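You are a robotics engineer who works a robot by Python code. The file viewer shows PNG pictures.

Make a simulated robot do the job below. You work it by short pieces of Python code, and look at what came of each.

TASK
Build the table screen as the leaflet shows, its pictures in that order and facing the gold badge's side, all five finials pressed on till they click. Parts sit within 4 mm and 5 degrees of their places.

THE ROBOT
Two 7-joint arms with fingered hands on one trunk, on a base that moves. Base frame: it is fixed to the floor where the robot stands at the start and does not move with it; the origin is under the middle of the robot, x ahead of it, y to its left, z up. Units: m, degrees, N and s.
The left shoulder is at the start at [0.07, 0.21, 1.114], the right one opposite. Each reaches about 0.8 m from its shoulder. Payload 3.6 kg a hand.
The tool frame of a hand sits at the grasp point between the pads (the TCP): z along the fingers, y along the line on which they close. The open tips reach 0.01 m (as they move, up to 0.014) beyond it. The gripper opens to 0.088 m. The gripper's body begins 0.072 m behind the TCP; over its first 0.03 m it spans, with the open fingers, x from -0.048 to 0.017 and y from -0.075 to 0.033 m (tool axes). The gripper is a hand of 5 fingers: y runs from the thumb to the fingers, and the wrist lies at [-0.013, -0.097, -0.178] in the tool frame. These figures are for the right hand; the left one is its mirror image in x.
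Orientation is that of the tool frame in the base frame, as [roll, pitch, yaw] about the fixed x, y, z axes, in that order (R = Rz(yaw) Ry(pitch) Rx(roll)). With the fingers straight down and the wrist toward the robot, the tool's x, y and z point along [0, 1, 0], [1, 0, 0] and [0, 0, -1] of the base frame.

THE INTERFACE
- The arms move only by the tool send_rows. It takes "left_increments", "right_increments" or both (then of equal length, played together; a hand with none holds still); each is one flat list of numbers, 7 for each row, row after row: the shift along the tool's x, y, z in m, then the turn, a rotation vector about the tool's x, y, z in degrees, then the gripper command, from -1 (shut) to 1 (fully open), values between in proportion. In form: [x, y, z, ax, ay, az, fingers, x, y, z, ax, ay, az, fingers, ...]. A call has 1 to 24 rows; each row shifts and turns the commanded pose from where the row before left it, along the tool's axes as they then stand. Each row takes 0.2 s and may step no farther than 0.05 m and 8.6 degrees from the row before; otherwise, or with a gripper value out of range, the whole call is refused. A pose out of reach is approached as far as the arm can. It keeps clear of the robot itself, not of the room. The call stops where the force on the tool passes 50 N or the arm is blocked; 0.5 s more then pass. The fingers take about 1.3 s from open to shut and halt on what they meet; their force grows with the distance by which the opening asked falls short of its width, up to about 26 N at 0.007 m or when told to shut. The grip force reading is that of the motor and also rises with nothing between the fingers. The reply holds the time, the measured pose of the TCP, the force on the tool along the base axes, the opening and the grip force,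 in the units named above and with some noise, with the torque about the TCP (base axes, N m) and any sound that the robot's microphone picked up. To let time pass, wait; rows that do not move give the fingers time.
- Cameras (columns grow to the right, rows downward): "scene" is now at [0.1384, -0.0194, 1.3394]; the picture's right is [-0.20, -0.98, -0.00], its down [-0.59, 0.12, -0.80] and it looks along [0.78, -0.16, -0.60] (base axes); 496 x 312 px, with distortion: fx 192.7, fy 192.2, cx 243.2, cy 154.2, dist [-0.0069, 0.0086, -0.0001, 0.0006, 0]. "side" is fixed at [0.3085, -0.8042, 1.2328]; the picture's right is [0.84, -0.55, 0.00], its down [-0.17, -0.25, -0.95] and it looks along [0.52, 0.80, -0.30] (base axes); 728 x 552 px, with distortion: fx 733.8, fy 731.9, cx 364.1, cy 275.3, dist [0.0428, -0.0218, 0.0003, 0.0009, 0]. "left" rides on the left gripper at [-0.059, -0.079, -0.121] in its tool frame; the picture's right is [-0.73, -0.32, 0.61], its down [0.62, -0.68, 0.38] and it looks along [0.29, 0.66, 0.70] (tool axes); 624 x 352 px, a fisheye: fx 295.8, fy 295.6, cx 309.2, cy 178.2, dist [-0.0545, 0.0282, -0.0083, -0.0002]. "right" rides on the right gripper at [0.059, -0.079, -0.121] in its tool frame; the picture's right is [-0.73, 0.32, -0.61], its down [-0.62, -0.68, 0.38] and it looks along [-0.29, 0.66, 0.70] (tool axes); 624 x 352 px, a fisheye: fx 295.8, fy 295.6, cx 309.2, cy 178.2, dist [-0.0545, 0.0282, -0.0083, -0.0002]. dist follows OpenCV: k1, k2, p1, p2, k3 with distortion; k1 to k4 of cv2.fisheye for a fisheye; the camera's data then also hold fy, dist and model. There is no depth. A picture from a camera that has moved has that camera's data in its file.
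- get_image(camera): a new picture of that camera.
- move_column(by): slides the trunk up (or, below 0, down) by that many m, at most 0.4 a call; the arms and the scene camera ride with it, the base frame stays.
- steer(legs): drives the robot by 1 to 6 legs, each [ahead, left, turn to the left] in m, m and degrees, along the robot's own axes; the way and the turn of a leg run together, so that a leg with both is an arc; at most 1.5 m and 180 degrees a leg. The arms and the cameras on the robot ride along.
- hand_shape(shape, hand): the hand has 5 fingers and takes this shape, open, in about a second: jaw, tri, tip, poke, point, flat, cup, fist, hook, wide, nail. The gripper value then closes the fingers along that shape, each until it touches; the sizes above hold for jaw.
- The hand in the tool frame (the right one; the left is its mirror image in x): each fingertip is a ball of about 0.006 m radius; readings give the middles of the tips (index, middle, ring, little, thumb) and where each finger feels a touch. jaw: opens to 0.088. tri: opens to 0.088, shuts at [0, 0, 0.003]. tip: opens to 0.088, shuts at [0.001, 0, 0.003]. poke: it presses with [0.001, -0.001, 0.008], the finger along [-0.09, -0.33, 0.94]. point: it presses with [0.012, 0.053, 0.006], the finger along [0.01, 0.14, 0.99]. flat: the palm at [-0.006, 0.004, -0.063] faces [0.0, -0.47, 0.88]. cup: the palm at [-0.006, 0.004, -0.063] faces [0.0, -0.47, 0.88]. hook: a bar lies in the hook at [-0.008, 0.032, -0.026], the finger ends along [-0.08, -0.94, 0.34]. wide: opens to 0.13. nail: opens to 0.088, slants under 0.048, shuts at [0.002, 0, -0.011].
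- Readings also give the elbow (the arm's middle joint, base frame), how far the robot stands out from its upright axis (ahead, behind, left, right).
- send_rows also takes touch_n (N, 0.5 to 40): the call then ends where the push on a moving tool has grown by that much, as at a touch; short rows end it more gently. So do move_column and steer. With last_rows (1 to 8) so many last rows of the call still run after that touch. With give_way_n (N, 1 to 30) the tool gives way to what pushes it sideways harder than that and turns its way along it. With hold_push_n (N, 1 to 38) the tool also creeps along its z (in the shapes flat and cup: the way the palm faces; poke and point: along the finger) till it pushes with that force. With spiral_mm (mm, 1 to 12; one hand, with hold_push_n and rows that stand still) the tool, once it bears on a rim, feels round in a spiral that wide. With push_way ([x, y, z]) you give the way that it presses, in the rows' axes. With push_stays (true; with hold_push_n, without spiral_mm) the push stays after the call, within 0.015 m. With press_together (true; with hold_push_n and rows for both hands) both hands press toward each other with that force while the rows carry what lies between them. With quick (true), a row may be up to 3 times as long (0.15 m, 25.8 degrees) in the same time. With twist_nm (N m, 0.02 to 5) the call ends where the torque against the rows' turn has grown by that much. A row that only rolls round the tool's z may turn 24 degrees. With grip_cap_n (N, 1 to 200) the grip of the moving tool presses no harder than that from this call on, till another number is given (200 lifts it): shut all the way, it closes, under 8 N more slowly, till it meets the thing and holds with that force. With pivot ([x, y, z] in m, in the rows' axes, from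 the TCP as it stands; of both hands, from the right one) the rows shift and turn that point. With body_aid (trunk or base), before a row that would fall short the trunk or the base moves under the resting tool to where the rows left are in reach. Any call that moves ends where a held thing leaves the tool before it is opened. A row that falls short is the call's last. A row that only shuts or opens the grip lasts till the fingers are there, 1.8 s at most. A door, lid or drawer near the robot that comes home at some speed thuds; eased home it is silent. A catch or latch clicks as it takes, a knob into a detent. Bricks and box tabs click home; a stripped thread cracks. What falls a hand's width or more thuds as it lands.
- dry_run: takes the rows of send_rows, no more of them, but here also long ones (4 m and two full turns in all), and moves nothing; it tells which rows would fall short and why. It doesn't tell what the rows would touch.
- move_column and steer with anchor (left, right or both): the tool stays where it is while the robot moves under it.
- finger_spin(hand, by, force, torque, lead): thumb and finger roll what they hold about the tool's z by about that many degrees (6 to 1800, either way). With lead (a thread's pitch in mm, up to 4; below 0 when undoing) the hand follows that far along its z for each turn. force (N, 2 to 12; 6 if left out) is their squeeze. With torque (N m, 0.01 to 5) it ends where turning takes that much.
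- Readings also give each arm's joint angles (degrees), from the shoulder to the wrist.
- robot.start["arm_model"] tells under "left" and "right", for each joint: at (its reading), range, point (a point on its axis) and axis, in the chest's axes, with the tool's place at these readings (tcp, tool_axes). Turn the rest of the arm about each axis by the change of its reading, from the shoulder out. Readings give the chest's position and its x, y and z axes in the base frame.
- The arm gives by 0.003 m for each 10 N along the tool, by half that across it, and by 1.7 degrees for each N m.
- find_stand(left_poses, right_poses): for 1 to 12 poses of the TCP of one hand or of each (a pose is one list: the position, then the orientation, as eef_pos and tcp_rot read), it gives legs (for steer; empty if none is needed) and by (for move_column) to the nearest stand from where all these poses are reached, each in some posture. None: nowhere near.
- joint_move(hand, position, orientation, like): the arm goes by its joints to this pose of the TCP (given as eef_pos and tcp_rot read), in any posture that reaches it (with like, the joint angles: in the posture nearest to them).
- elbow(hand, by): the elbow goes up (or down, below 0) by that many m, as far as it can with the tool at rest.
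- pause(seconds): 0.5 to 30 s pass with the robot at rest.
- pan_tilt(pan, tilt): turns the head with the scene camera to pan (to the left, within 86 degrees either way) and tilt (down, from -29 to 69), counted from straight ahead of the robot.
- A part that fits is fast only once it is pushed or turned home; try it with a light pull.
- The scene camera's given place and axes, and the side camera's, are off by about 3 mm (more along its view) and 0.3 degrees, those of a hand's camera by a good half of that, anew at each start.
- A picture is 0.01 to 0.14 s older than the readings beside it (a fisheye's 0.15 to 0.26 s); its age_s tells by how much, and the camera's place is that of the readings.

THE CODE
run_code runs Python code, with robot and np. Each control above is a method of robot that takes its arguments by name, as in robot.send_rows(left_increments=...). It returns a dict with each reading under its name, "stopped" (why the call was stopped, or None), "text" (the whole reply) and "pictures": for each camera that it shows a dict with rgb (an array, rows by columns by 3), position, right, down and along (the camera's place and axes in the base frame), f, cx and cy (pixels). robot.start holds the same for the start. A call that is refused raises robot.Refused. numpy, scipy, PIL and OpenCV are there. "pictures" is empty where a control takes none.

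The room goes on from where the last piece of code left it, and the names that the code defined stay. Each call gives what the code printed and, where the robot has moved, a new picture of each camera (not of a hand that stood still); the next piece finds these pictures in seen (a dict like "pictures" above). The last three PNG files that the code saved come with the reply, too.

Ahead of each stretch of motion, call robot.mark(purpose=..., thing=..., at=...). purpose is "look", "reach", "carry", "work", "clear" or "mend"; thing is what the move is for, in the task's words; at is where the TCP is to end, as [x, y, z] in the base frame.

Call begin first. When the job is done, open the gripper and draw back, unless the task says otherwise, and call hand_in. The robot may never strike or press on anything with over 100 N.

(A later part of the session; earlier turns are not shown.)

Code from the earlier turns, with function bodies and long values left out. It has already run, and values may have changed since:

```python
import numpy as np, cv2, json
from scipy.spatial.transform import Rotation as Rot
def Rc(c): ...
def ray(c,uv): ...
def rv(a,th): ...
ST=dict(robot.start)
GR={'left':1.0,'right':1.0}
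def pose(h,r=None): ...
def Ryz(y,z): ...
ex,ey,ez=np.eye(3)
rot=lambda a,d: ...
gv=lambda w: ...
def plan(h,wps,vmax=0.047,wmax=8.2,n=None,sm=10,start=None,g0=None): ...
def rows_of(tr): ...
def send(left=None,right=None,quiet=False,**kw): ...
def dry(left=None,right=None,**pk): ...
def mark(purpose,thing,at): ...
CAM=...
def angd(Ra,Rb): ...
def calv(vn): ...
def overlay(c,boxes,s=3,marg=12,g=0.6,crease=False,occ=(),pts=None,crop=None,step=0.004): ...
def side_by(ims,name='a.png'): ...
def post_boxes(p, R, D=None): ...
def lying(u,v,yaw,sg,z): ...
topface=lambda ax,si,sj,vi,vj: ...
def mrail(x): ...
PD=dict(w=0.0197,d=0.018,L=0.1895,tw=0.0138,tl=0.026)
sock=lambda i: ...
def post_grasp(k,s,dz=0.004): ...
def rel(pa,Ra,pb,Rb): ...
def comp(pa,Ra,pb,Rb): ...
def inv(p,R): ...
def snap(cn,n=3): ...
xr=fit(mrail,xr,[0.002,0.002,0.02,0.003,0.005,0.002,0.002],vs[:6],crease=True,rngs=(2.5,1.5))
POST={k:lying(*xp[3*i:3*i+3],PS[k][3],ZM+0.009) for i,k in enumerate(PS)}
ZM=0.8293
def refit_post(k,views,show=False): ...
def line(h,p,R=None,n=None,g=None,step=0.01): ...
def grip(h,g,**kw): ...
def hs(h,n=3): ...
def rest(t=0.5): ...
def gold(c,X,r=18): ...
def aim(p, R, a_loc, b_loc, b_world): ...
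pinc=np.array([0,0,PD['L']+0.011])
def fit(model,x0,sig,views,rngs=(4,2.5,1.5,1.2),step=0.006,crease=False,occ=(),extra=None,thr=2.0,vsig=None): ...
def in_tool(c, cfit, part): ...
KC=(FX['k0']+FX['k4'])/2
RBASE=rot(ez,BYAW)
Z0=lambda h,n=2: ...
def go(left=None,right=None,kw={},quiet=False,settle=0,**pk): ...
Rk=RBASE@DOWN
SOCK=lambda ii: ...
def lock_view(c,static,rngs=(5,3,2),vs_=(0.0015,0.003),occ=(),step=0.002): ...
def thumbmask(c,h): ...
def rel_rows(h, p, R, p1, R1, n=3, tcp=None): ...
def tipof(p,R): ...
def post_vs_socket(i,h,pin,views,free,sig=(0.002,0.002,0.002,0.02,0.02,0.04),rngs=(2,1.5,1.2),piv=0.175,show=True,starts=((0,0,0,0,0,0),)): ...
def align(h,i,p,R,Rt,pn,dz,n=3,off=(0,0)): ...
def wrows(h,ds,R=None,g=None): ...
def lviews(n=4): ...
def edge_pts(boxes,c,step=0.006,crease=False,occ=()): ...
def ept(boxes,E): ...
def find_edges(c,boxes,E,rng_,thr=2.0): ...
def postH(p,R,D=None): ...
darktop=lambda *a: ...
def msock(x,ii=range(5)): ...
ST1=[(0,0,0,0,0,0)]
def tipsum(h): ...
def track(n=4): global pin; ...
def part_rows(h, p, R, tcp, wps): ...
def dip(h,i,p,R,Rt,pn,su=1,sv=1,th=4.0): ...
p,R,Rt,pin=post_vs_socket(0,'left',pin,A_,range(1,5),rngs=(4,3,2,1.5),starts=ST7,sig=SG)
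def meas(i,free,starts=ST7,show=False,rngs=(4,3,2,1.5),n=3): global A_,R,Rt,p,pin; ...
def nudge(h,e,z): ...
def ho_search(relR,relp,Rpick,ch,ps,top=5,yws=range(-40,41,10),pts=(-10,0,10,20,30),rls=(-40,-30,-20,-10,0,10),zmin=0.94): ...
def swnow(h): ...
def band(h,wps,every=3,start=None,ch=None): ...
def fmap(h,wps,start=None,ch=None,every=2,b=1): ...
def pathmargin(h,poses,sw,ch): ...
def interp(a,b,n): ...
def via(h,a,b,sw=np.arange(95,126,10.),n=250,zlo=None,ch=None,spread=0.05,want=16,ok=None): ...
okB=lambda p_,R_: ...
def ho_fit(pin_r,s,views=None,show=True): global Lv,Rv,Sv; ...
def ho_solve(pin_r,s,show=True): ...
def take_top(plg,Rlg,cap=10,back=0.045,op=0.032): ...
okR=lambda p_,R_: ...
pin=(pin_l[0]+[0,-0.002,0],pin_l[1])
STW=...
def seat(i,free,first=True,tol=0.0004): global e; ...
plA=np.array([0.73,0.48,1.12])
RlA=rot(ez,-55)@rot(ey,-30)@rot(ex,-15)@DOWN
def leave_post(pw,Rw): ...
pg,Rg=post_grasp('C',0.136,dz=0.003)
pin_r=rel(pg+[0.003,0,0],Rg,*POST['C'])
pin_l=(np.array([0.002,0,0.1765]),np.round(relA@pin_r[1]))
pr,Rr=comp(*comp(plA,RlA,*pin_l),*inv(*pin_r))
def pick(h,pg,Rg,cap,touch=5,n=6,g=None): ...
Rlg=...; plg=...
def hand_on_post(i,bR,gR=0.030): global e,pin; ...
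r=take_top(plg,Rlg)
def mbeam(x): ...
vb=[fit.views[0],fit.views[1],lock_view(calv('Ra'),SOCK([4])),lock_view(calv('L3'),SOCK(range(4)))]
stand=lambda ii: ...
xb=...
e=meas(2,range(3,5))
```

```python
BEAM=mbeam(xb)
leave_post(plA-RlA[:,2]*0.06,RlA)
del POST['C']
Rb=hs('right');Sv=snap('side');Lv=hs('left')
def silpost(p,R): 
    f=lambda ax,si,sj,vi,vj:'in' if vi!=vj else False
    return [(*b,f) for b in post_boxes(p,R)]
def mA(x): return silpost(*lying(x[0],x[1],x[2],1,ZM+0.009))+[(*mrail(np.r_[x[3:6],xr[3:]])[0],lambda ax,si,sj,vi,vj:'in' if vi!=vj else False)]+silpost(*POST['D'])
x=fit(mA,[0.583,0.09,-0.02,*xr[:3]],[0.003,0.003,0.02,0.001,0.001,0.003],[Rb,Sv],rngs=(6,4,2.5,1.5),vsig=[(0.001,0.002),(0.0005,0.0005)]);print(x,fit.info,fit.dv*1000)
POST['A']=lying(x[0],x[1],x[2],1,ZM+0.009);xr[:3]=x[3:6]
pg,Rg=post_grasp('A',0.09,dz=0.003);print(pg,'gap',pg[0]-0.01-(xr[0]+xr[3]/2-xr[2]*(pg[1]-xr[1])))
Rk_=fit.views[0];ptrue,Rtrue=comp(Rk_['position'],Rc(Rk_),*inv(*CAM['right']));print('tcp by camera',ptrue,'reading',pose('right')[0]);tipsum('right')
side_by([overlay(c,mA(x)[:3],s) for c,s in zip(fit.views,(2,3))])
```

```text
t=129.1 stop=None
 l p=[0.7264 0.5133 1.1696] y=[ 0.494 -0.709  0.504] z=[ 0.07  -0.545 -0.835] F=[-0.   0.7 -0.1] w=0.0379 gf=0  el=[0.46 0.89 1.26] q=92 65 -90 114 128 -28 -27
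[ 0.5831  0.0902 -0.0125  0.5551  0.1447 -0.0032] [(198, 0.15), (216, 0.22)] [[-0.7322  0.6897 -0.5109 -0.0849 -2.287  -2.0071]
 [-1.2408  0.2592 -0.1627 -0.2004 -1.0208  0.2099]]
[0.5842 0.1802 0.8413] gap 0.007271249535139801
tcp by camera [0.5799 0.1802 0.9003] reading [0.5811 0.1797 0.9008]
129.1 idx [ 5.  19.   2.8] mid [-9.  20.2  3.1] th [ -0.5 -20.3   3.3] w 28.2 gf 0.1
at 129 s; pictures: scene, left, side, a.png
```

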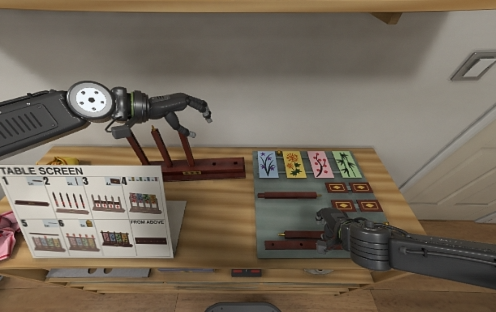

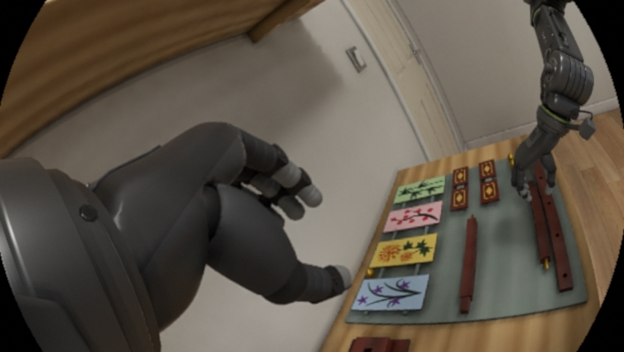

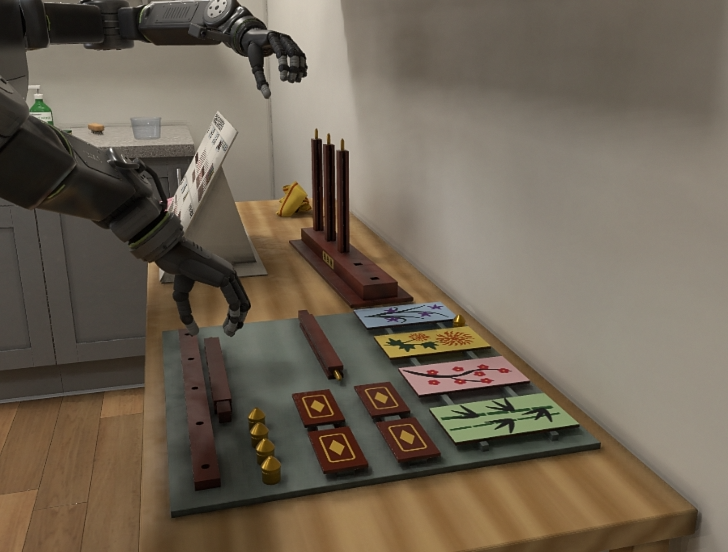

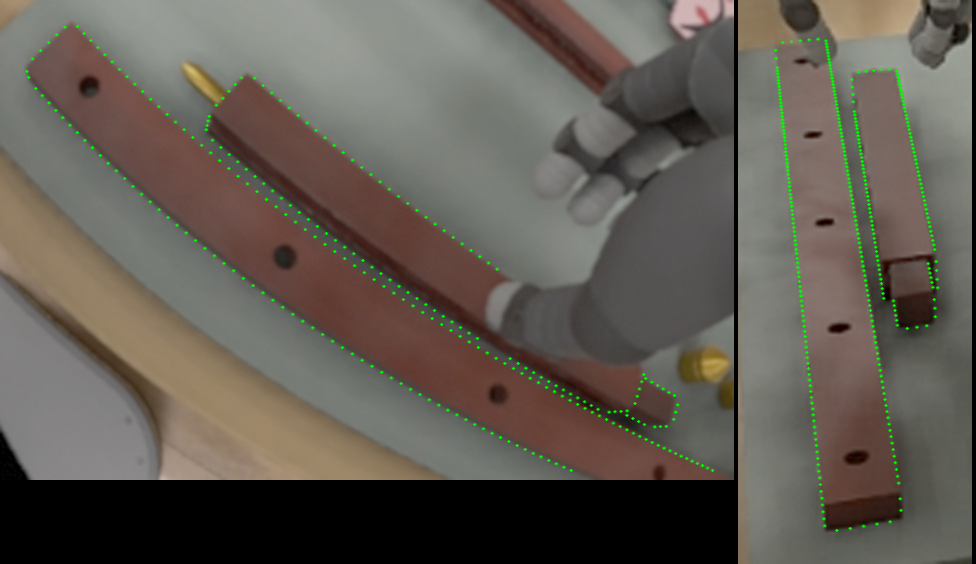

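```python
pg,Rg=post_grasp('A',0.115,dz=0.003);off=np.array([0.001,-0.0005,0.0005])
Rg2=rot(ez,-3.5)@Rg
at=lambda du,z:np.array([pg[0]+du,pg[1],z])+off
mark('reach','post',at(0.014,0.8413))
tr=[(*pose('right'),GR['right'])]
for p1,R1,n in [(at(0.0018,0.862),Rg,2),(at(0.0018,0.851),Rg,2),(at(0.008,0.8505),Rg,2),(at(0.0185,0.848),Rg2,3),(at(0.0145,0.8465),Rg2,1),(at(0.0145,0.8413),Rg2,2)]:
    tr+=[(a_,b_,GR['right']) for a_,b_ in interp(tr[-1][:2],(p1,R1),n)]
rows=rows_of(tr);r=send(right=rows[:2],quiet=True);r=send(right=rows[2:]+Z0('right',1),touch_n=4)
```

```text
t=132.4 stop=None
 r p=[0.5997 0.2038 0.8419] y=[ 0.997 -0.073 -0.002] z=[-0.002 -0.002 -1.   ] F=[-0.3  0.  -0.7] w=0.0284 gf=0  el=[ 0.42 -0.06  1.14] q=43 63 -95 130 2 -69 94
at 132 s; pictures: scene, right, side
```

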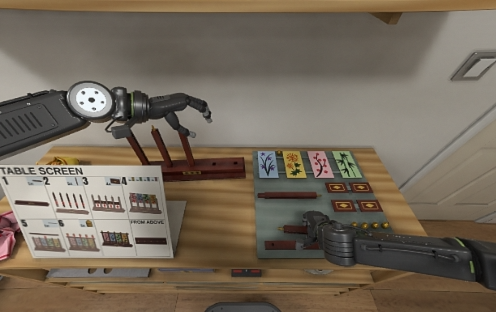

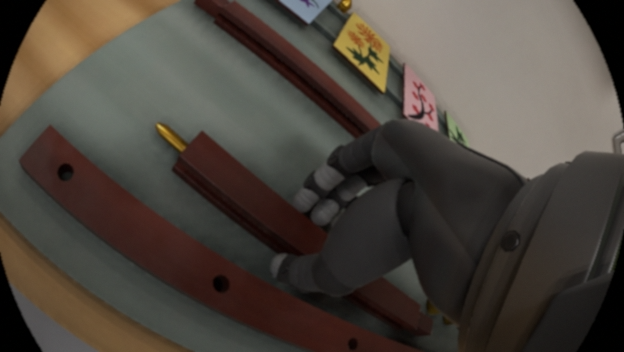

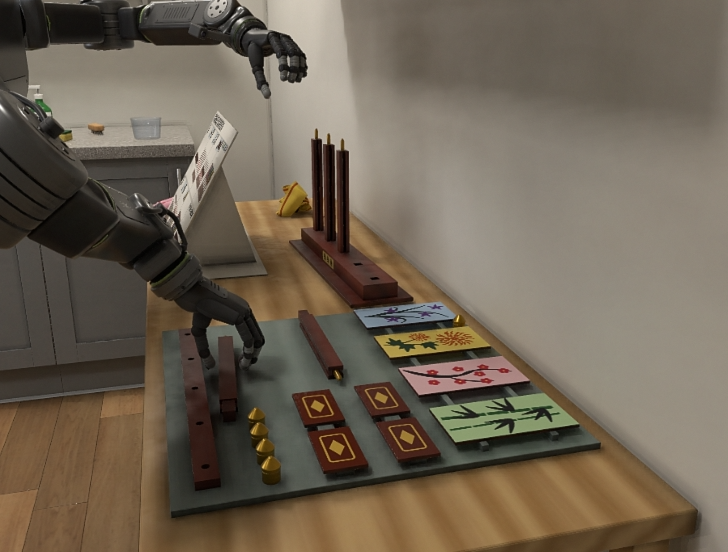

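```python
r=grip('right',-1,grip_cap_n=14);tipsum('right')
pin_r=(np.array([-0.114,-0.003,0.004]),np.round(pin_r[1]));pr,Rr=comp(*comp(plA,RlA,*pin_l),*inv(*pin_r))
if 0.009<r['right_gripper_width']<0.02:
    mark('carry','post',pr);p0,R0_=pose('right')
    r=go(right=[(p0+[0.005,0,0.05],R0_,None,0.5),(pr+RlA[:,2]*0.004,Rr)],settle=2)
    Rv=hs('right');Lv=hs('left');Sv=snap('side')
    pf=ho_solve(pin_r,0.11);plg,Rlg=comp(*pf,*inv(*pin_l));print(plg-plA,angd(Rlg,RlA),rel(*pose('right'),*pf)[0])
```

```text
t=133.6 stop=None
 r p=[0.6005 0.2037 0.8418] y=[ 0.997 -0.073 -0.002] z=[-0.002 -0.002 -1.   ] F=[1.1 0.2 0.2] w=0.0162 gf=14 xxx-x el=[ 0.42 -0.06  1.14] q=43 63 -95 130 2 -69 94
 {'right_mean force': [0.2, 0.01, -0.09]}
133.6 idx [ 4.7 13.1  3.4] mid [-8.6 12.4  3.4] th [  1.  -13.4   1.9] w 16.2 gf 13.6
t=137.2 stop=None
 r p=[0.7405 0.4458 1.0652] y=[ 0.866  0.449 -0.218] z=[-0.494  0.71  -0.502] F=[ 0.   0.6 -0.8] w=0.0152 gf=14 xxx-x el=[0.55 0.05 1.15] q=64 36 -71 94 103 -45 41
 {'right_mean force': [0.28, -0.15, -0.39]}
pin off [ 0.0116  0.0023 -0.0014]
score 477 [(132, 0.34), (306, 0.19), (287, 0.19)] 8 vs guess [ 9.  -4.2 -0.3] [-2.9 -5.9  5. ]
[ 0.0115  0.0011 -0.0053] 7.8628366004217 [-0.115  -0.0102  0.0079]
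at 137 s; pictures: scene, right, side, a.png
```

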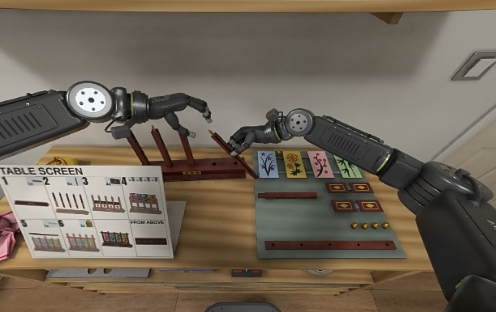

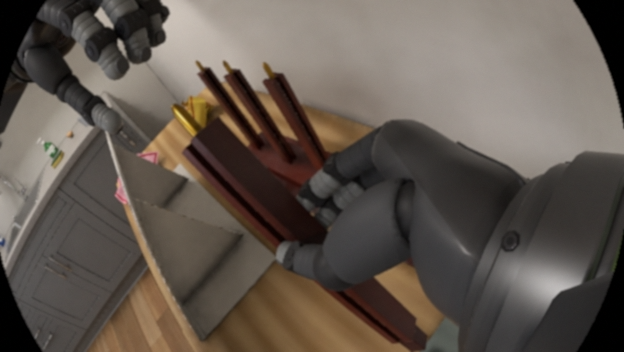

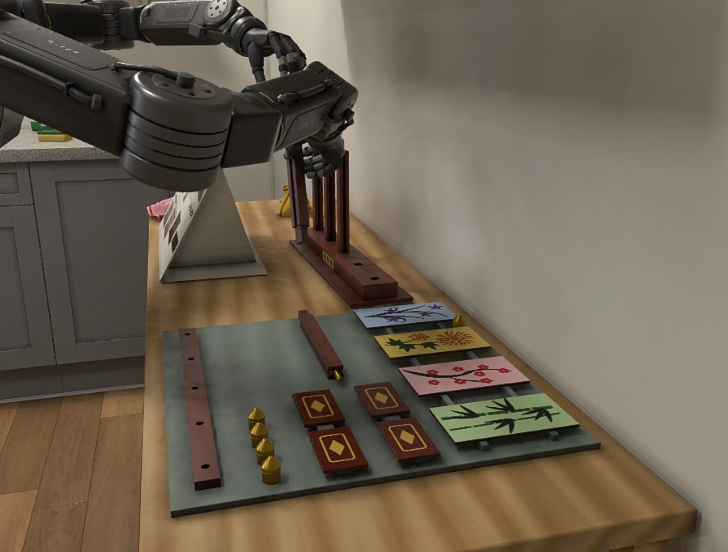

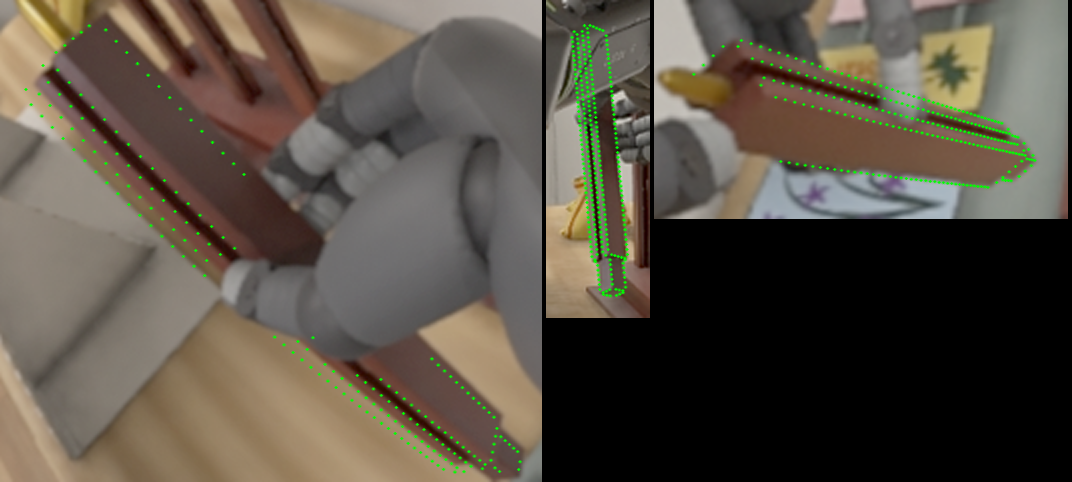

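```python
def ho_solve(pin_r,s,show=True):
    best=None;pp0=comp(*pose('right'),*pin_r)
    for dy,dz in ((0,0),(0.003,0),(0.003,-0.002),(-0.002,0)):
        pp=comp(*pose('right'),pin_r[0]+[0,dy,dz],pin_r[1]);X=pp[0]+pp[1]@pinc;a=np.array([0,0,s]);A=pp[0]+pp[1]@a
        d_=ray(Lv,gold(Lv,X,70));ts=np.linspace(0.1,0.26,400);Pq=Lv['position']+ts[:,None]*d_
        X1=Pq[np.abs(np.linalg.norm(Pq-A,axis=1)-(pinc[2]-s)).argmin()];p1=aim(*pp,a,pinc,X1)
        for rl in (0,-8,8):
            p0,R0=p1[0],p1[1]@rot(ez,rl);pv=np.array([0,0,0.15])
            def P_(x):
                R=R0@Rot.from_rotvec(x[3:]).as_matrix();return p0+R0@(x[:3]+pv)-R@pv,R
            x=fit(lambda x:postH(*P_(x)),np.zeros(6),(0.002,0.002,0.002,0.02,0.02,0.08),[Rv,Sv,Lv],rngs=(5,3,2,1.5),step=0.003,vsig=[(0.0008,0.002),(0.0007,0.0005),(0.0008,0.002)])
            if best is None or fit.score>best[0]:best=(fit.score,P_(x),fit.views,fit.info,(dy,dz,rl))
    sc,pf,fv,info,rl=best;a_,b_=rel(*pp0,*pf);print('score %.0f'%sc,info,rl,'vs guess',(a_*1000).round(1),Rot.from_matrix(b_).as_rotvec(degrees=True).round(1))
    if show:side_by([overlay(c,postH(*pf),s_) for c,s_ in zip(fv,(1,1,2))])
    return comp(*pose('left'),*in_tool(Lv,fv[2],pf))
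pf=ho_solve(pin_r,0.11);plg,Rlg=comp(*pf,*inv(*pin_l));print(plg-plA,angd(Rlg,RlA))
```

```text
score 582 [(246, 0.16), (308, 0.19), (287, 0.19)] (0.003, -0.002, 0) vs guess [ 7.6 -3.9 -0.5] [-3.  -6.   4.5]
[ 0.0122  0.0006 -0.0056] 7.642822820449667
at 137 s; pictures: a.png
```

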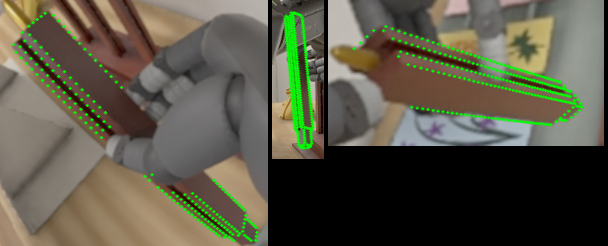

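```python
STANDING=[0,1,2]
def post_vs_socket(i,h,pin,views,free,sig=(0.002,0.002,0.002,0.02,0.02,0.04),rngs=(2,1.5,1.2),piv=0.175,show=True,starts=((0,0,0,0,0,0),)):
    p0,R0=comp(*pose(h),*pin);st=SOCK(free)+BEAM;oc=stand(STANDING)
    vv=[lock_view(c,st,vs_=(0.0015,0.003) if c['name']!='side' else (0.001,0.0005),occ=postH(p0,R0)+oc,step=0.003) for c in views]
    own=[j for j,c in enumerate(views) if c['name']==h][0]
    c=vv[own];p0,R0=comp(c['position'],Rc(c),*rel(*CAM[h],*pin));pv=np.array([0,0,piv])
    def P_(x):
        R=R0@Rot.from_rotvec(x[3:]).as_matrix();return p0+R0@(x[:3]+pv)-R@pv,R
    best=None
    for s0 in starts:
        x=fit(lambda x:postH(*P_(x))+st,s0,sig,vv,rngs=rngs,step=0.003,occ=oc,vsig=[(0.0015,0.003) if c['name']!='side' else (0.0007,0.0005) for c in vv])
        if best is None or fit.score>best[0]:best=(fit.score,x,fit.views,fit.info,fit.cov)
    sc,x,fv,info,cov=best;p,R=P_(x);tip=lambda x:RBASE.T@(tipof(*P_(x))-sock(i))
    J=np.stack([(tip(x+1e-5*e)-tip(x))/1e-5 for e in np.eye(6)],1)
    Rt=RBASE@np.round(RBASE.T@R);pn=in_tool(views[own],fv[own],(p,R))
    print('tenon-socket mm',(tip(x)*1000).round(2),'sd',(np.sqrt(np.diag(J@cov@J.T))*1000).round(2),'tilt',Rot.from_matrix(RBASE.T@R@Rt.T@RBASE).as_rotvec(degrees=True).round(2),info,'score %.0f'%sc,'in hand',((pn[0]-pin[0])*1000).round(1),'%.1f'%angd(pn[1],pin[1]))
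    if show:side_by([overlay(c,postH(p,R)[-2:-1]+SOCK([i]),5,marg=14,step=0.002) for c in fv]+[overlay(c,postH(p,R),2 if c['name']=='left' else 1) for c in fv])
    return p,R,Rt,pn
def hand_on_post(i,bR,gR=0.030):
    global pin,e
    grip('right',gv(0.036),quiet=True)
    pR,RR=pose('right');pL,RL=pose('left');aR=(pR-RR[:,2]*0.035,RR)
    pk=sock(i)+[0,0,PD['tl']+0.010]-Rk@pin_l[0];mark('carry','post',pk)
    wL=[(pL+RR[:,2]*0.012+[0,0,0.008],RL,None,0.3),(pk+[-0.02,-0.02,0.025],Rk),(pk,Rk,None,0.4)]
    r=go(left=wL,right=[(*aR,None,0.5),(*bR,gv(gR))],settle=2);tipsum('left')
    pin=(pin_l[0]+[0,-0.002,0],pin_l[1])
    e=meas(i,range(i+1,5),starts=STW,rngs=(5,3,2,1.5),show=True)
mark('reach','post',plg);r=take_top(plg,Rlg)
if 0.008<r['left_gripper_width']<0.016:
    pgD,RgD=post_grasp('D',0.085,dz=0.003)
    hand_on_post(3,(pgD+[0,0,0.06],RgD),0.034)
```

```text
t=140.6 stop=None
 l p=[0.7416 0.4807 1.1141] y=[ 0.557 -0.707  0.435] z=[-0.049 -0.551 -0.833] F=[-0.1 -0.7  0.9] w=0.0117 gf=10 xx--x el=[0.5  0.86 1.25] q=88 56 -95 108 130 -26 -26
 {'left_mean force': [0.09, -0.04, 0.34]}
140.6 idx [-5.3 10.1  4.3] mid [ 9.2 11.3  3.9] th [  0.  -14.9   0.9] w 11.7 gf 10.2
[[-0.0055, 0.0067, 0.004], [0.0076, 0.0069, 0.0043], None, None, [-0.0003, -0.0105, 0.0022]]
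t=146.0 stop=None
 l p=[0.8668 0.5311 1.0694] y=[ 0.999  0.052 -0.002] z=[-0.001 -0.007 -1.   ] F=[-0.1 -0.1 -0.5] w=0.0092 gf=9 xx--x el=[0.58 0.74 1.35] q=112 27 -124 89 72 -52 76
 r p=[0.726  0.2486 0.9015] y=[ 1.    -0.003 -0.005] z=[-0.005 -0.002 -1.   ] F=[ 0.5 -1.1  0.7] w=0.0343 gf=0  el=[ 0.5  -0.01  1.16] q=64 51 -93 116 27 -67 81
 {'left_mean force': [-0.05, 0.07, 0.04], 'right_mean force': [-0.03, -0.08, -0.23]}
146.0 idx [-4.9 10.4  3.8] mid [ 9.  11.   2.4] th [ -0.3 -15.    2.7] w 9.2 gf 9.3
tenon-socket mm [-3.36 11.47 12.93] sd [0.32 0.3  0.42] tilt [3.97 0.01 0.46] [(612, 0.1), (734, 0.15)] score 1005 in hand [10.  -4.1 -1.4] 4.5
at 146 s; pictures: scene, right, left, side, a.png
```

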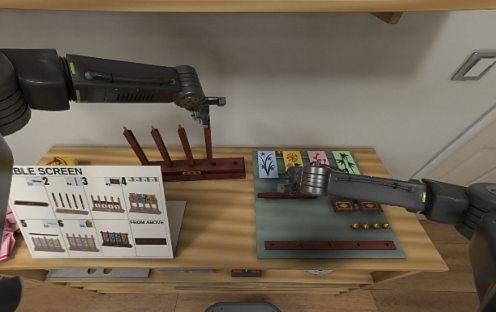

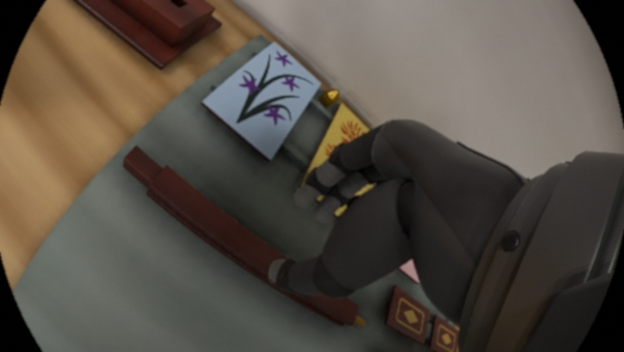

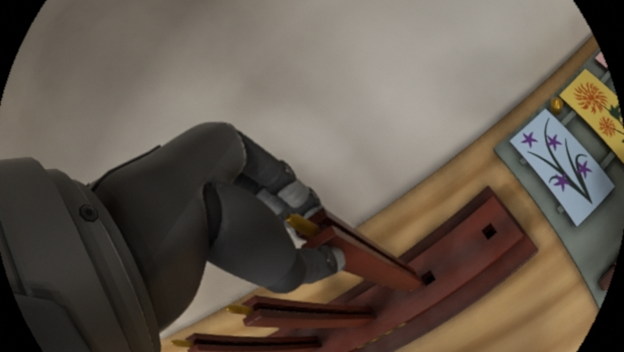

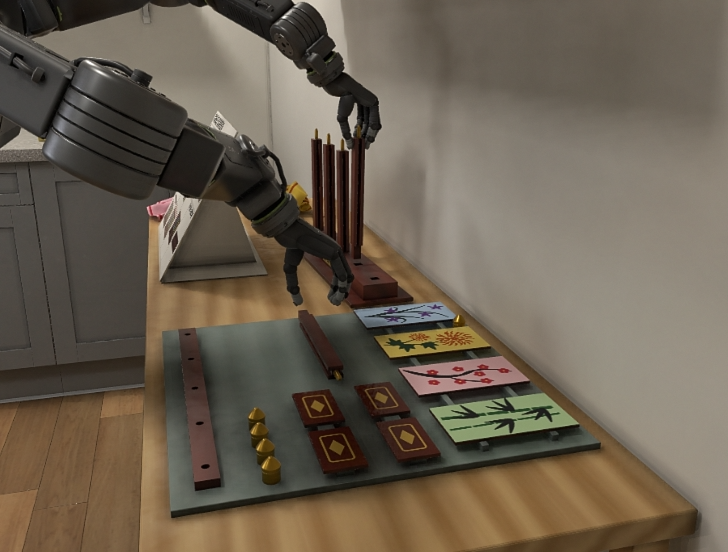

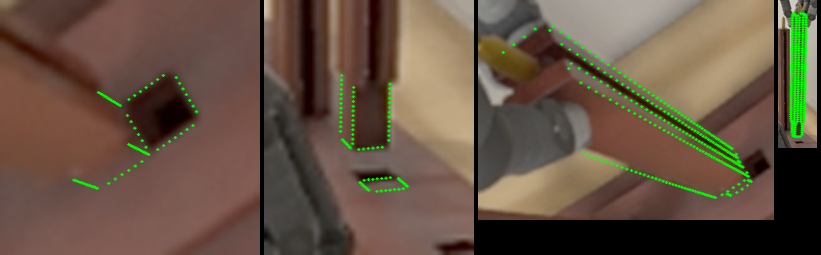

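```python
sk=lock_view(vb[1],SOCK([3,4])+BEAM,rngs=(2,1.5,1.2),vs_=(0.001,0.0005),occ=stand([0,1,2]),step=0.003);print(fit.info,fit.dv*1000)
SIDEPOSE={k:sk[k] for k in ('position','right','down','along')}
_snap=snap
def snap(cn,n=3):
    c=_snap(cn,n)
    if cn=='side':c.update(SIDEPOSE)
    return c
def post_vs_socket(i,h,pin,views,free,sig=(0.002,0.002,0.002,0.02,0.02,0.04),rngs=(2,1.5,1.2),piv=0.175,show=True,starts=((0,0,0,0,0,0),)):
    p0,R0=comp(*pose(h),*pin);st=SOCK(free)+BEAM;oc=stand(STANDING)
    vv=[c if c['name']=='side' else lock_view(c,st,occ=postH(p0,R0)+oc,step=0.003) for c in views]
    own=[j for j,c in enumerate(views) if c['name']==h][0]
    c=vv[own];p0,R0=comp(c['position'],Rc(c),*rel(*CAM[h],*pin));pv=np.array([0,0,piv])
    def P_(x):
        R=R0@Rot.from_rotvec(x[3:]).as_matrix();return p0+R0@(x[:3]+pv)-R@pv,R
    best=None
    for s0 in starts:
        x=fit(lambda x:postH(*P_(x))+st,s0,sig,vv,rngs=rngs,step=0.003,occ=oc,vsig=[(0.0015,0.003) if c['name']!='side' else (0.00005,0.00003) for c in vv])
        if best is None or fit.score>best[0]:best=(fit.score,x,fit.views,fit.info,fit.cov)
    sc,x,fv,info,cov=best;p,R=P_(x);tip=lambda x:RBASE.T@(tipof(*P_(x))-sock(i))
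    Rt=RBASE@np.round(RBASE.T@R);pn=in_tool(views[own],fv[own],(p,R))
    print('tenon-socket mm',(tip(x)*1000).round(2),'tilt',Rot.from_matrix(RBASE.T@R@Rt.T@RBASE).as_rotvec(degrees=True).round(2),info,'score %.0f'%sc,'in hand',((pn[0]-pin[0])*1000).round(1),'%.1f'%angd(pn[1],pin[1]))
    if show:side_by([overlay(c,postH(p,R)[-2:-1]+SOCK([i]),5 if c['name']!='right' else 3,marg=14,step=0.002) for c in fv]+[overlay(c,postH(p,R),2 if c['name']=='left' else 1) for c in fv])
    return p,R,Rt,pn
e=meas(3,[4],starts=STW,rngs=(4,3,2,1.5),show=True)
```

```text
[(457, 0.14)] [[-0.0162  0.3768 -1.8791  0.2233  0.0229 -0.1075]]
tenon-socket mm [ 1.2  13.93  8.02] tilt [ 4.27 -0.14 -0.64] [(637, 0.1), (737, 0.16)] score 1036 in hand [2.6 4.5 4.9] 1.2
at 146 s; pictures: a.png
```

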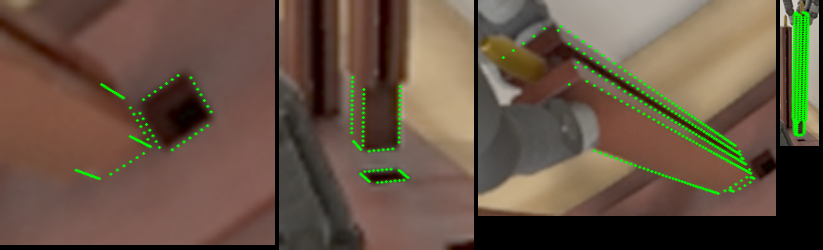

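```python
mark('work','post',sock(3)+[0,0,0.177])
ok=seat(3,[4]);rest();e=meas(3,[4]);print(ok)
```

```text
tenon-socket mm [-1.78 -3.57  5.49] tilt [-1.15  0.39 -3.21] [(637, 0.1), (744, 0.15)] score 1009 in hand [-4.3 -1.9  0.3] 3.5
  tcp [0.8673 0.5356 1.0632] [ 0.0011 -0.0751 -0.9972] F [0.26 0.11 0.35]
tenon-socket mm [-0.22  0.29  1.92] tilt [-0.83  0.32 -3.52] [(631, 0.1), (709, 0.19)] score 1009 in hand [1.5 1.4 0.4] 0.6
t=150.1 stop=stopped in row 7 (left hand): the force on the tool changed by as much as was asked; the commanded pose now lies on the row's line, as far along as the tool got
 l p=[0.8679 0.5353 1.0592] y=[ 0.998  0.061 -0.003] z=[ 0.001 -0.075 -0.997] F=[ 0.4 -0.2 -0.3] w=0.0106 gf=10 xx--x el=[0.58 0.75 1.34] q=110 30 -123 90 71 -49 77
 {'stopped in row 7 (left hand)': "the force on the tool changed by as much as was asked; the commanded pose now lies on the row's line, as far along as the tool got"}
tenon-socket mm [-0.09 -0.11 -2.64] tilt [-1.04  0.54 -2.69] [(627, 0.1), (728, 0.16)] score 1008 in hand [-0.9 -0.6 -0.3] 0.9
False
at 151 s; pictures: scene, left, side
```

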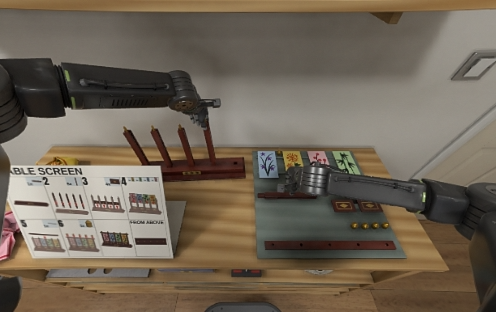

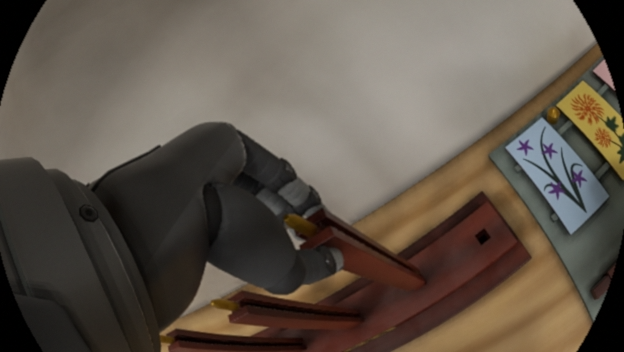

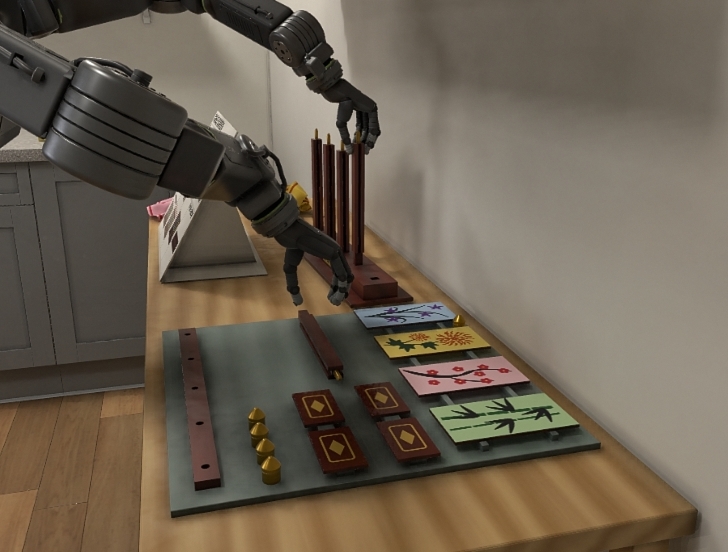

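```python
rows=align('left',3,p,R,Rt,pin,-0.010,3,off=(0,0.0002))+wrows('left',[[0,0,-0.0045]]*3+[[0,0,-0.002]]*4)
r=send(left=rows,touch_n=6);rest();e=meas(3,[4])
```

```text
t=153.3 stop=stopped in row 10 (left hand): the force on the tool changed by as much as was asked; the commanded pose now lies on the row's line, as far along as the tool got
 l p=[0.8654 0.5321 1.0369] y=[0.994 0.11  0.009] z=[ 0.015 -0.058 -0.998] F=[ 0.5 -0.   2.9] w=0.0106 gf=10 xx--x el=[0.58 0.74 1.32] q=107 28 -123 90 65 -50 84
 {'stopped in row 10 (left hand)': "the force on the tool changed by as much as was asked; the commanded pose now lies on the row's line, as far along as the tool got"}
tenon-socket mm [ -0.25  -0.4  -26.  ] tilt [-0.33  0.08 -0.61] [(615, 0.11), (693, 0.16)] score 961 in hand [-0.2 -1.7 -0.3] 0.9
at 154 s; pictures: scene, left, side
```

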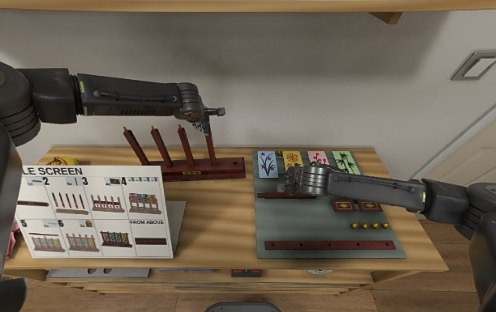

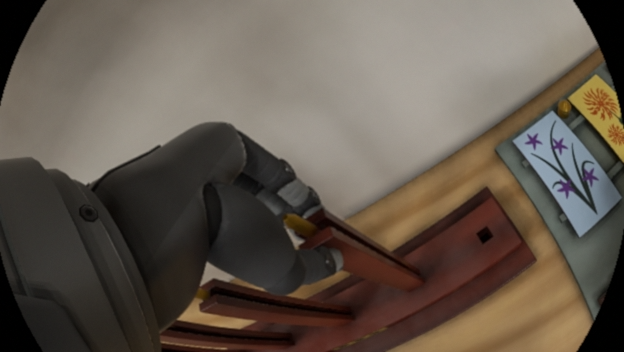

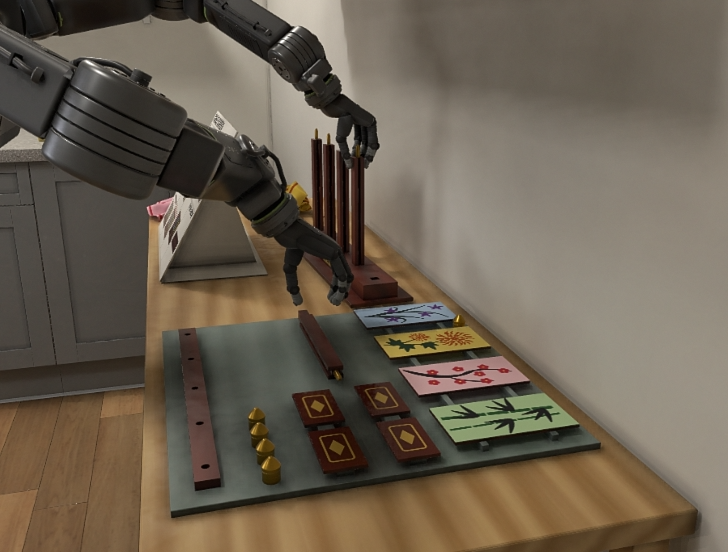

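```python
STANDING=[0,1,2,3]
leave_post(np.array([0.80,0.72,1.15]),Rk)
del POST['A']
Rb=hs('right');refit_post('D',[Rb])
pg,Rg=post_grasp('D',0.085,dz=0.003)
pin_r=rel(pg+[0.002,0,0],Rg,*POST['D']);pin_r=(pin_r[0]+[0,0,0.001],np.round(pin_r[1]))
Rr=RBASE@Ryz(ey,ex);pr=sock(4)+[0,0,PD['tl']+0.014]-Rr@pin_r[0];print(pg,pr,pin_r)
a=(pg+[0,0,0.05],Rg);b=(pr+[-0.04,-0.03,0.02],Rr)
def okD(p_,R_):
    tip=p_-R_[:,0]*0.135;ten=p_+R_[:,0]*0.112
    return min((p_+R_@CAM['right'][0])[2]-0.885,tip[2]-0.87,ten[2]-0.875,0.96-tip[0])>0
mD=via('right',a,b,ok=okD,n=200,spread=0.025);wD=[(*a,None,0.6),mD,b,(pr,Rr,None,0.4)]
for p_,R_,g_ in plan('right',wD,start=(pg,Rg))[::3]:print(p_.round(3),(p_+R_[:,0]*0.112).round(3),(p_-R_[:,0]*0.135).round(3),(p_+R_@CAM['right'][0]).round(3))
dry(right=[(pg,Rg)]+wD+[(pr-[0,0,0.04],Rr)]);
```

```text
t=157.6 stop=None
 l p=[0.8009 0.7212 1.1516] y=[0.999 0.054 0.   ] z=[ 0.    -0.003 -1.   ] F=[0.2 0.7 0.1] w=0.0381 gf=0  el=[0.45 0.88 1.35] q=126 62 -123 104 79 -59 49
refit D [ 1.8 -0.8 -0.4] [(67, 0.17)]
[0.7288 0.2466 0.8413] [0.8659 0.4467 0.9805] (array([ 0.085, -0.002,  0.004]), array([[-0.,  0., -1.],
       [ 1.,  0.,  0.],
       [ 0., -1.,  0.]]))
via margin 17 [-0.   -0.    0.01  0.09  0.19 -0.  ] rot 52+71
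[0.729 0.247 0.841] [0.729 0.359 0.841] [0.728 0.112 0.841] [0.649 0.308 0.964]
[0.731 0.251 0.894] [0.728 0.363 0.891] [0.736 0.117 0.898] [0.646 0.313 1.013]
[0.752 0.289 0.922] [0.72  0.393 0.893] [0.79  0.165 0.956] [0.629 0.341 1.007]
[0.772 0.327 0.948] [0.723 0.41  0.892] [0.832 0.226 1.016] [0.624 0.353 0.996]
[0.79  0.357 0.966] [0.744 0.414 0.882] [0.846 0.288 1.068] [0.632 0.352 0.97 ]
[0.807 0.386 0.983] [0.778 0.414 0.878] [0.843 0.352 1.109] [0.659 0.343 0.948]
[0.825 0.415 0.999] [0.822 0.417 0.887] [0.828 0.412 1.134] [0.704 0.332 0.939]
[0.863 0.444 0.982] [0.863 0.444 0.87 ] [0.863 0.444 1.117] [0.744 0.358 0.921]
24 rows: every row is in reach
right fingertips at the last pose, as now bent (base frame): [[0.969, 0.188, 0.936], [0.968, 0.189, 0.95], [0.965, 0.189, 0.964], [0.956, 0.194, 0.977], [0.956, 0.143, 0.941]]
at 158 s; pictures: scene, left, side
```

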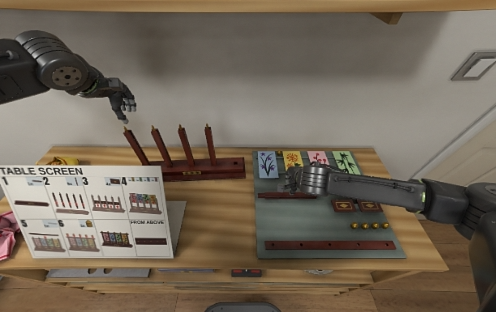

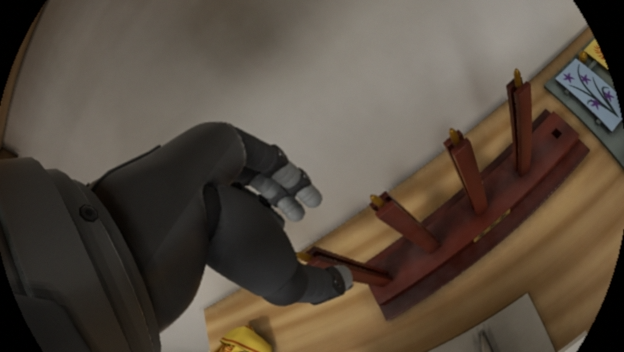

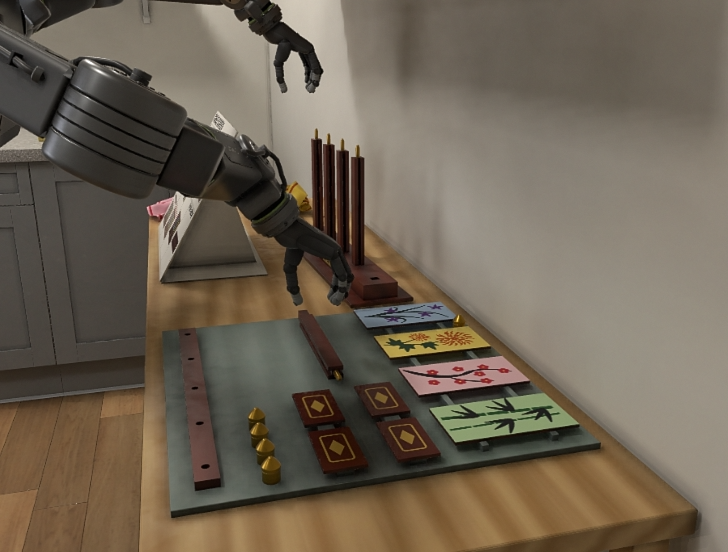

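```python
mark('reach','post',pg)
if pick('right',pg,Rg,12) and 0.009<ST['right_gripper_width']<0.02:
    mark('carry','post',pr);r=go(right=wD,settle=2);tipsum('right')
    pin=pin_r
    def rviews(n=3): return [hs('right',n),snap('side',n)]
    A_=rviews()
    STR=[(dx,dy,0,a,b,c_) for dx in (0,-0.002,0.002) for dy in (0,) for a,b in ((0,0),(0.05,0),(-0.05,0),(0,0.05),(0,-0.05)) for c_ in (0,)]
    p,R,Rt,pin=post_vs_socket(4,'right',pin,A_,[4],rngs=(8,5,3,2,1.5),starts=STR,sig=(0.002,0.002,0.002,0.04,0.04,0.08),piv=0.085)
```

```text
t=160.8 stop=None
 r p=[0.7288 0.2459 0.8412] y=[ 1.    -0.002  0.   ] z=[-0.    -0.002 -1.   ] F=[-0.3  1.  -0.2] w=0.0343 gf=0  el=[ 0.5  -0.    1.13] q=57 48 -94 107 19 -60 83
t=162.2 stop=None
 r p=[0.7289 0.2457 0.841 ] y=[ 1.    -0.002  0.002] z=[ 0.002 -0.002 -1.   ] F=[-0.2 -0.2  1.3] w=0.0128 gf=12 xxx-x el=[ 0.5  -0.    1.13] q=57 48 -94 107 19 -60 83
 {'right_mean force': [0.07, 0.0, 0.22]}
162.2 idx [ 5.2 12.9  3.5] mid [-9.2 11.7  3.7] th [  1.7 -13.5   1.6] w 12.8 gf 11.9
t=167.5 stop=None
 r p=[0.8673 0.4473 0.9824] y=[-0.049  0.999  0.001] z=[ 0.999  0.049 -0.003] F=[-0.3  0.3  0.7] w=0.0117 gf=12 xxxxx el=[0.59 0.12 1.16] q=74 20 -117 84 -56 -44 52
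 {'right_mean force': [0.18, -0.08, -0.7]}
167.5 idx [ 4.9 12.1  3.6] mid [-9.2 11.7  3.7] th [ -0.7 -14.    3. ] w 11.7 gf 12.1
tenon-socket mm [ 0.98 12.11 14.68] tilt [ 3.67  1.05 -2.32] [(369, 0.13), (759, 0.17)] score 790 in hand [ 2.3  7.9 -1.6] 4.2
at 168 s; pictures: scene, right, side, a.png
```

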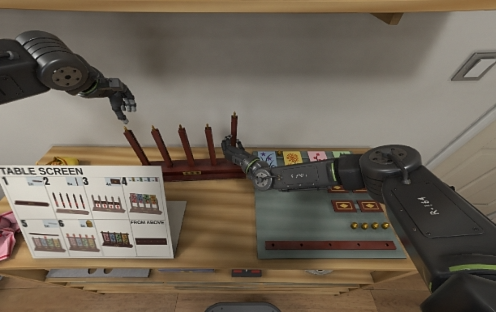

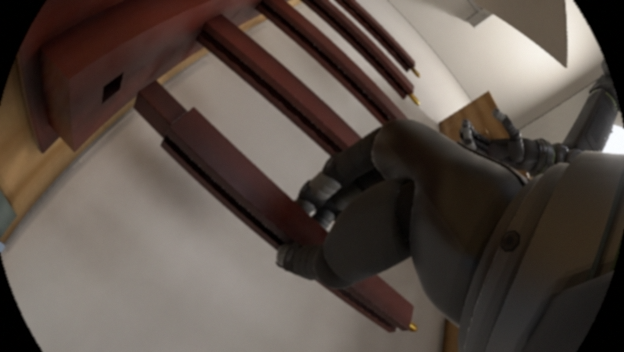

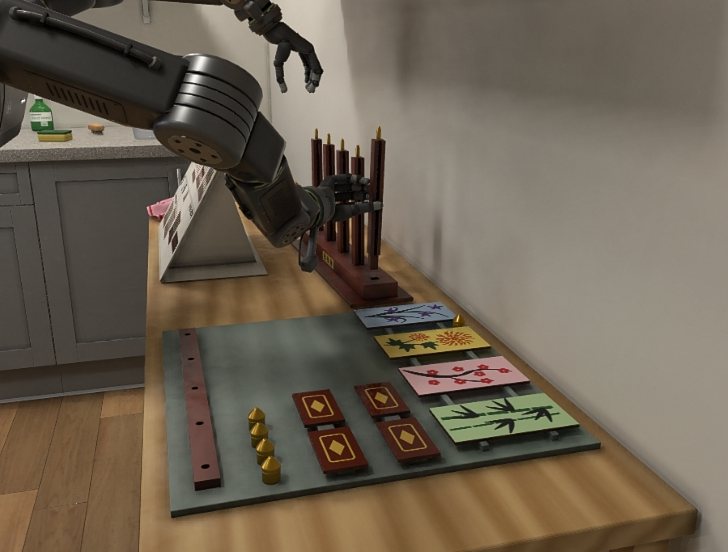

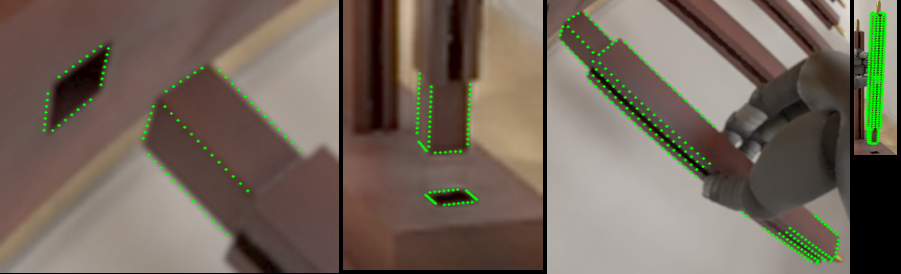

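```python
def measR(starts=((0,0,0,0,0,0),(0,0,0,0.02,0,0),(0,0,0,-0.02,0,0),(0,0,0,0,0.02,0),(0,0,0,0,-0.02,0)),show=False,rngs=(5,3,2,1.5)):
    global p,R,Rt,pin,A_
    A_=rviews();p,R,Rt,pin=post_vs_socket(4,'right',pin,A_,[4],rngs=rngs,starts=starts,sig=(0.002,0.002,0.002,0.03,0.03,0.06),piv=0.085,show=show)
    return RBASE.T@(tipof(p,R)-sock(4))
mark('work','post',sock(4)+[0,0,0.085])
r=send(right=align('right',4,p,R,Rt,pin,0.0045,4)+Z0('right',2),quiet=True);e=measR()
for k in range(3):
    if e[2]<0.0028 and np.hypot(*e[:2])<0.0006:break
    nudge('right',e,0.0018);e=measR(starts=ST1,rngs=(3,2,1.5),show=True)
r=send(right=wrows('right',[RBASE@(-e*[1,1,0])]+[[0,0,-0.0012]]*4+[[0,0,-0.002]]*3)+Z0('right',1),touch_n=2)
if not r['stopped']:
    dz=0.026+e[2]-0.0108;r=send(right=wrows('right',[[0,0,-(dz-0.003)/4]]*4+[[0,0,-0.002]]*4),touch_n=6)
rest();e=measR()
```

```text
tenon-socket mm [-0.53 -2.4   0.54] tilt [-0.38 -0.21  0.18] [(355, 0.2), (736, 0.2)] score 689 in hand [0.  0.1 0.1] 0.3
  tcp [0.8626 0.4445 0.973 ] [0.9958 0.0894 0.0176] F [-0.42  0.15 -0.43]
tenon-socket mm [1.88 4.19 4.92] tilt [ 0.8  -1.26  0.04] [(395, 0.16), (751, 0.2)] score 758 in hand [0.1 1.  1.3] 1.2
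  tcp [0.8619 0.44   0.9696] [0.9959 0.0894 0.0159] F [-0.25  0.3  -0.58]
tenon-socket mm [-0.61 -1.95  2.32] tilt [ 0.84 -1.23 -0.15] [(398, 0.15), (742, 0.2)] score 763 in hand [-0.2  0.1  0.1] 0.2
  tcp [0.862  0.4417 0.9694] [0.9957 0.0912 0.018 ] F [-0.14  0.54 -0.49]
tenon-socket mm [-0.31 -0.45  2.2 ] tilt [ 0.78 -1.18 -0.13] [(406, 0.14), (742, 0.19)] score 767 in hand [-0.2 -0.2 -0.3] 0.2
t=173.3 stop=None
 r p=[0.8624 0.4412 0.9596] y=[-0.09   0.994 -0.064] z=[0.996 0.091 0.016] F=[-0.1  0.5 -0.1] w=0.0115 gf=12 xxxxx el=[0.58 0.12 1.15] q=72 20 -118 80 -62 -43 53
t=175.5 stop=stopped in row 8 (right hand): the force on the tool changed by as much as was asked; the commanded pose now lies on the row's line, as far along as the tool got
 r p=[0.8636 0.4423 0.9402] y=[-0.088  0.994 -0.065] z=[0.996 0.089 0.015] F=[ 0.1 -0.2  1.9] w=0.0114 gf=12 xxxxx el=[0.58 0.13 1.14] q=70 19 -119 77 -64 -44 56
 {'stopped in row 8 (right hand)': "the force on the tool changed by as much as was asked; the commanded pose now lies on the row's line, as far along as the tool got"}
tenon-socket mm [  0.78   1.86 -25.  ] tilt [ 0.11 -0.63  0.09] [(431, 0.13), (687, 0.2)] score 756 in hand [-1.6 -1.  -0.9] 0.9
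at 176 s; pictures: scene, right, side, a.png
```

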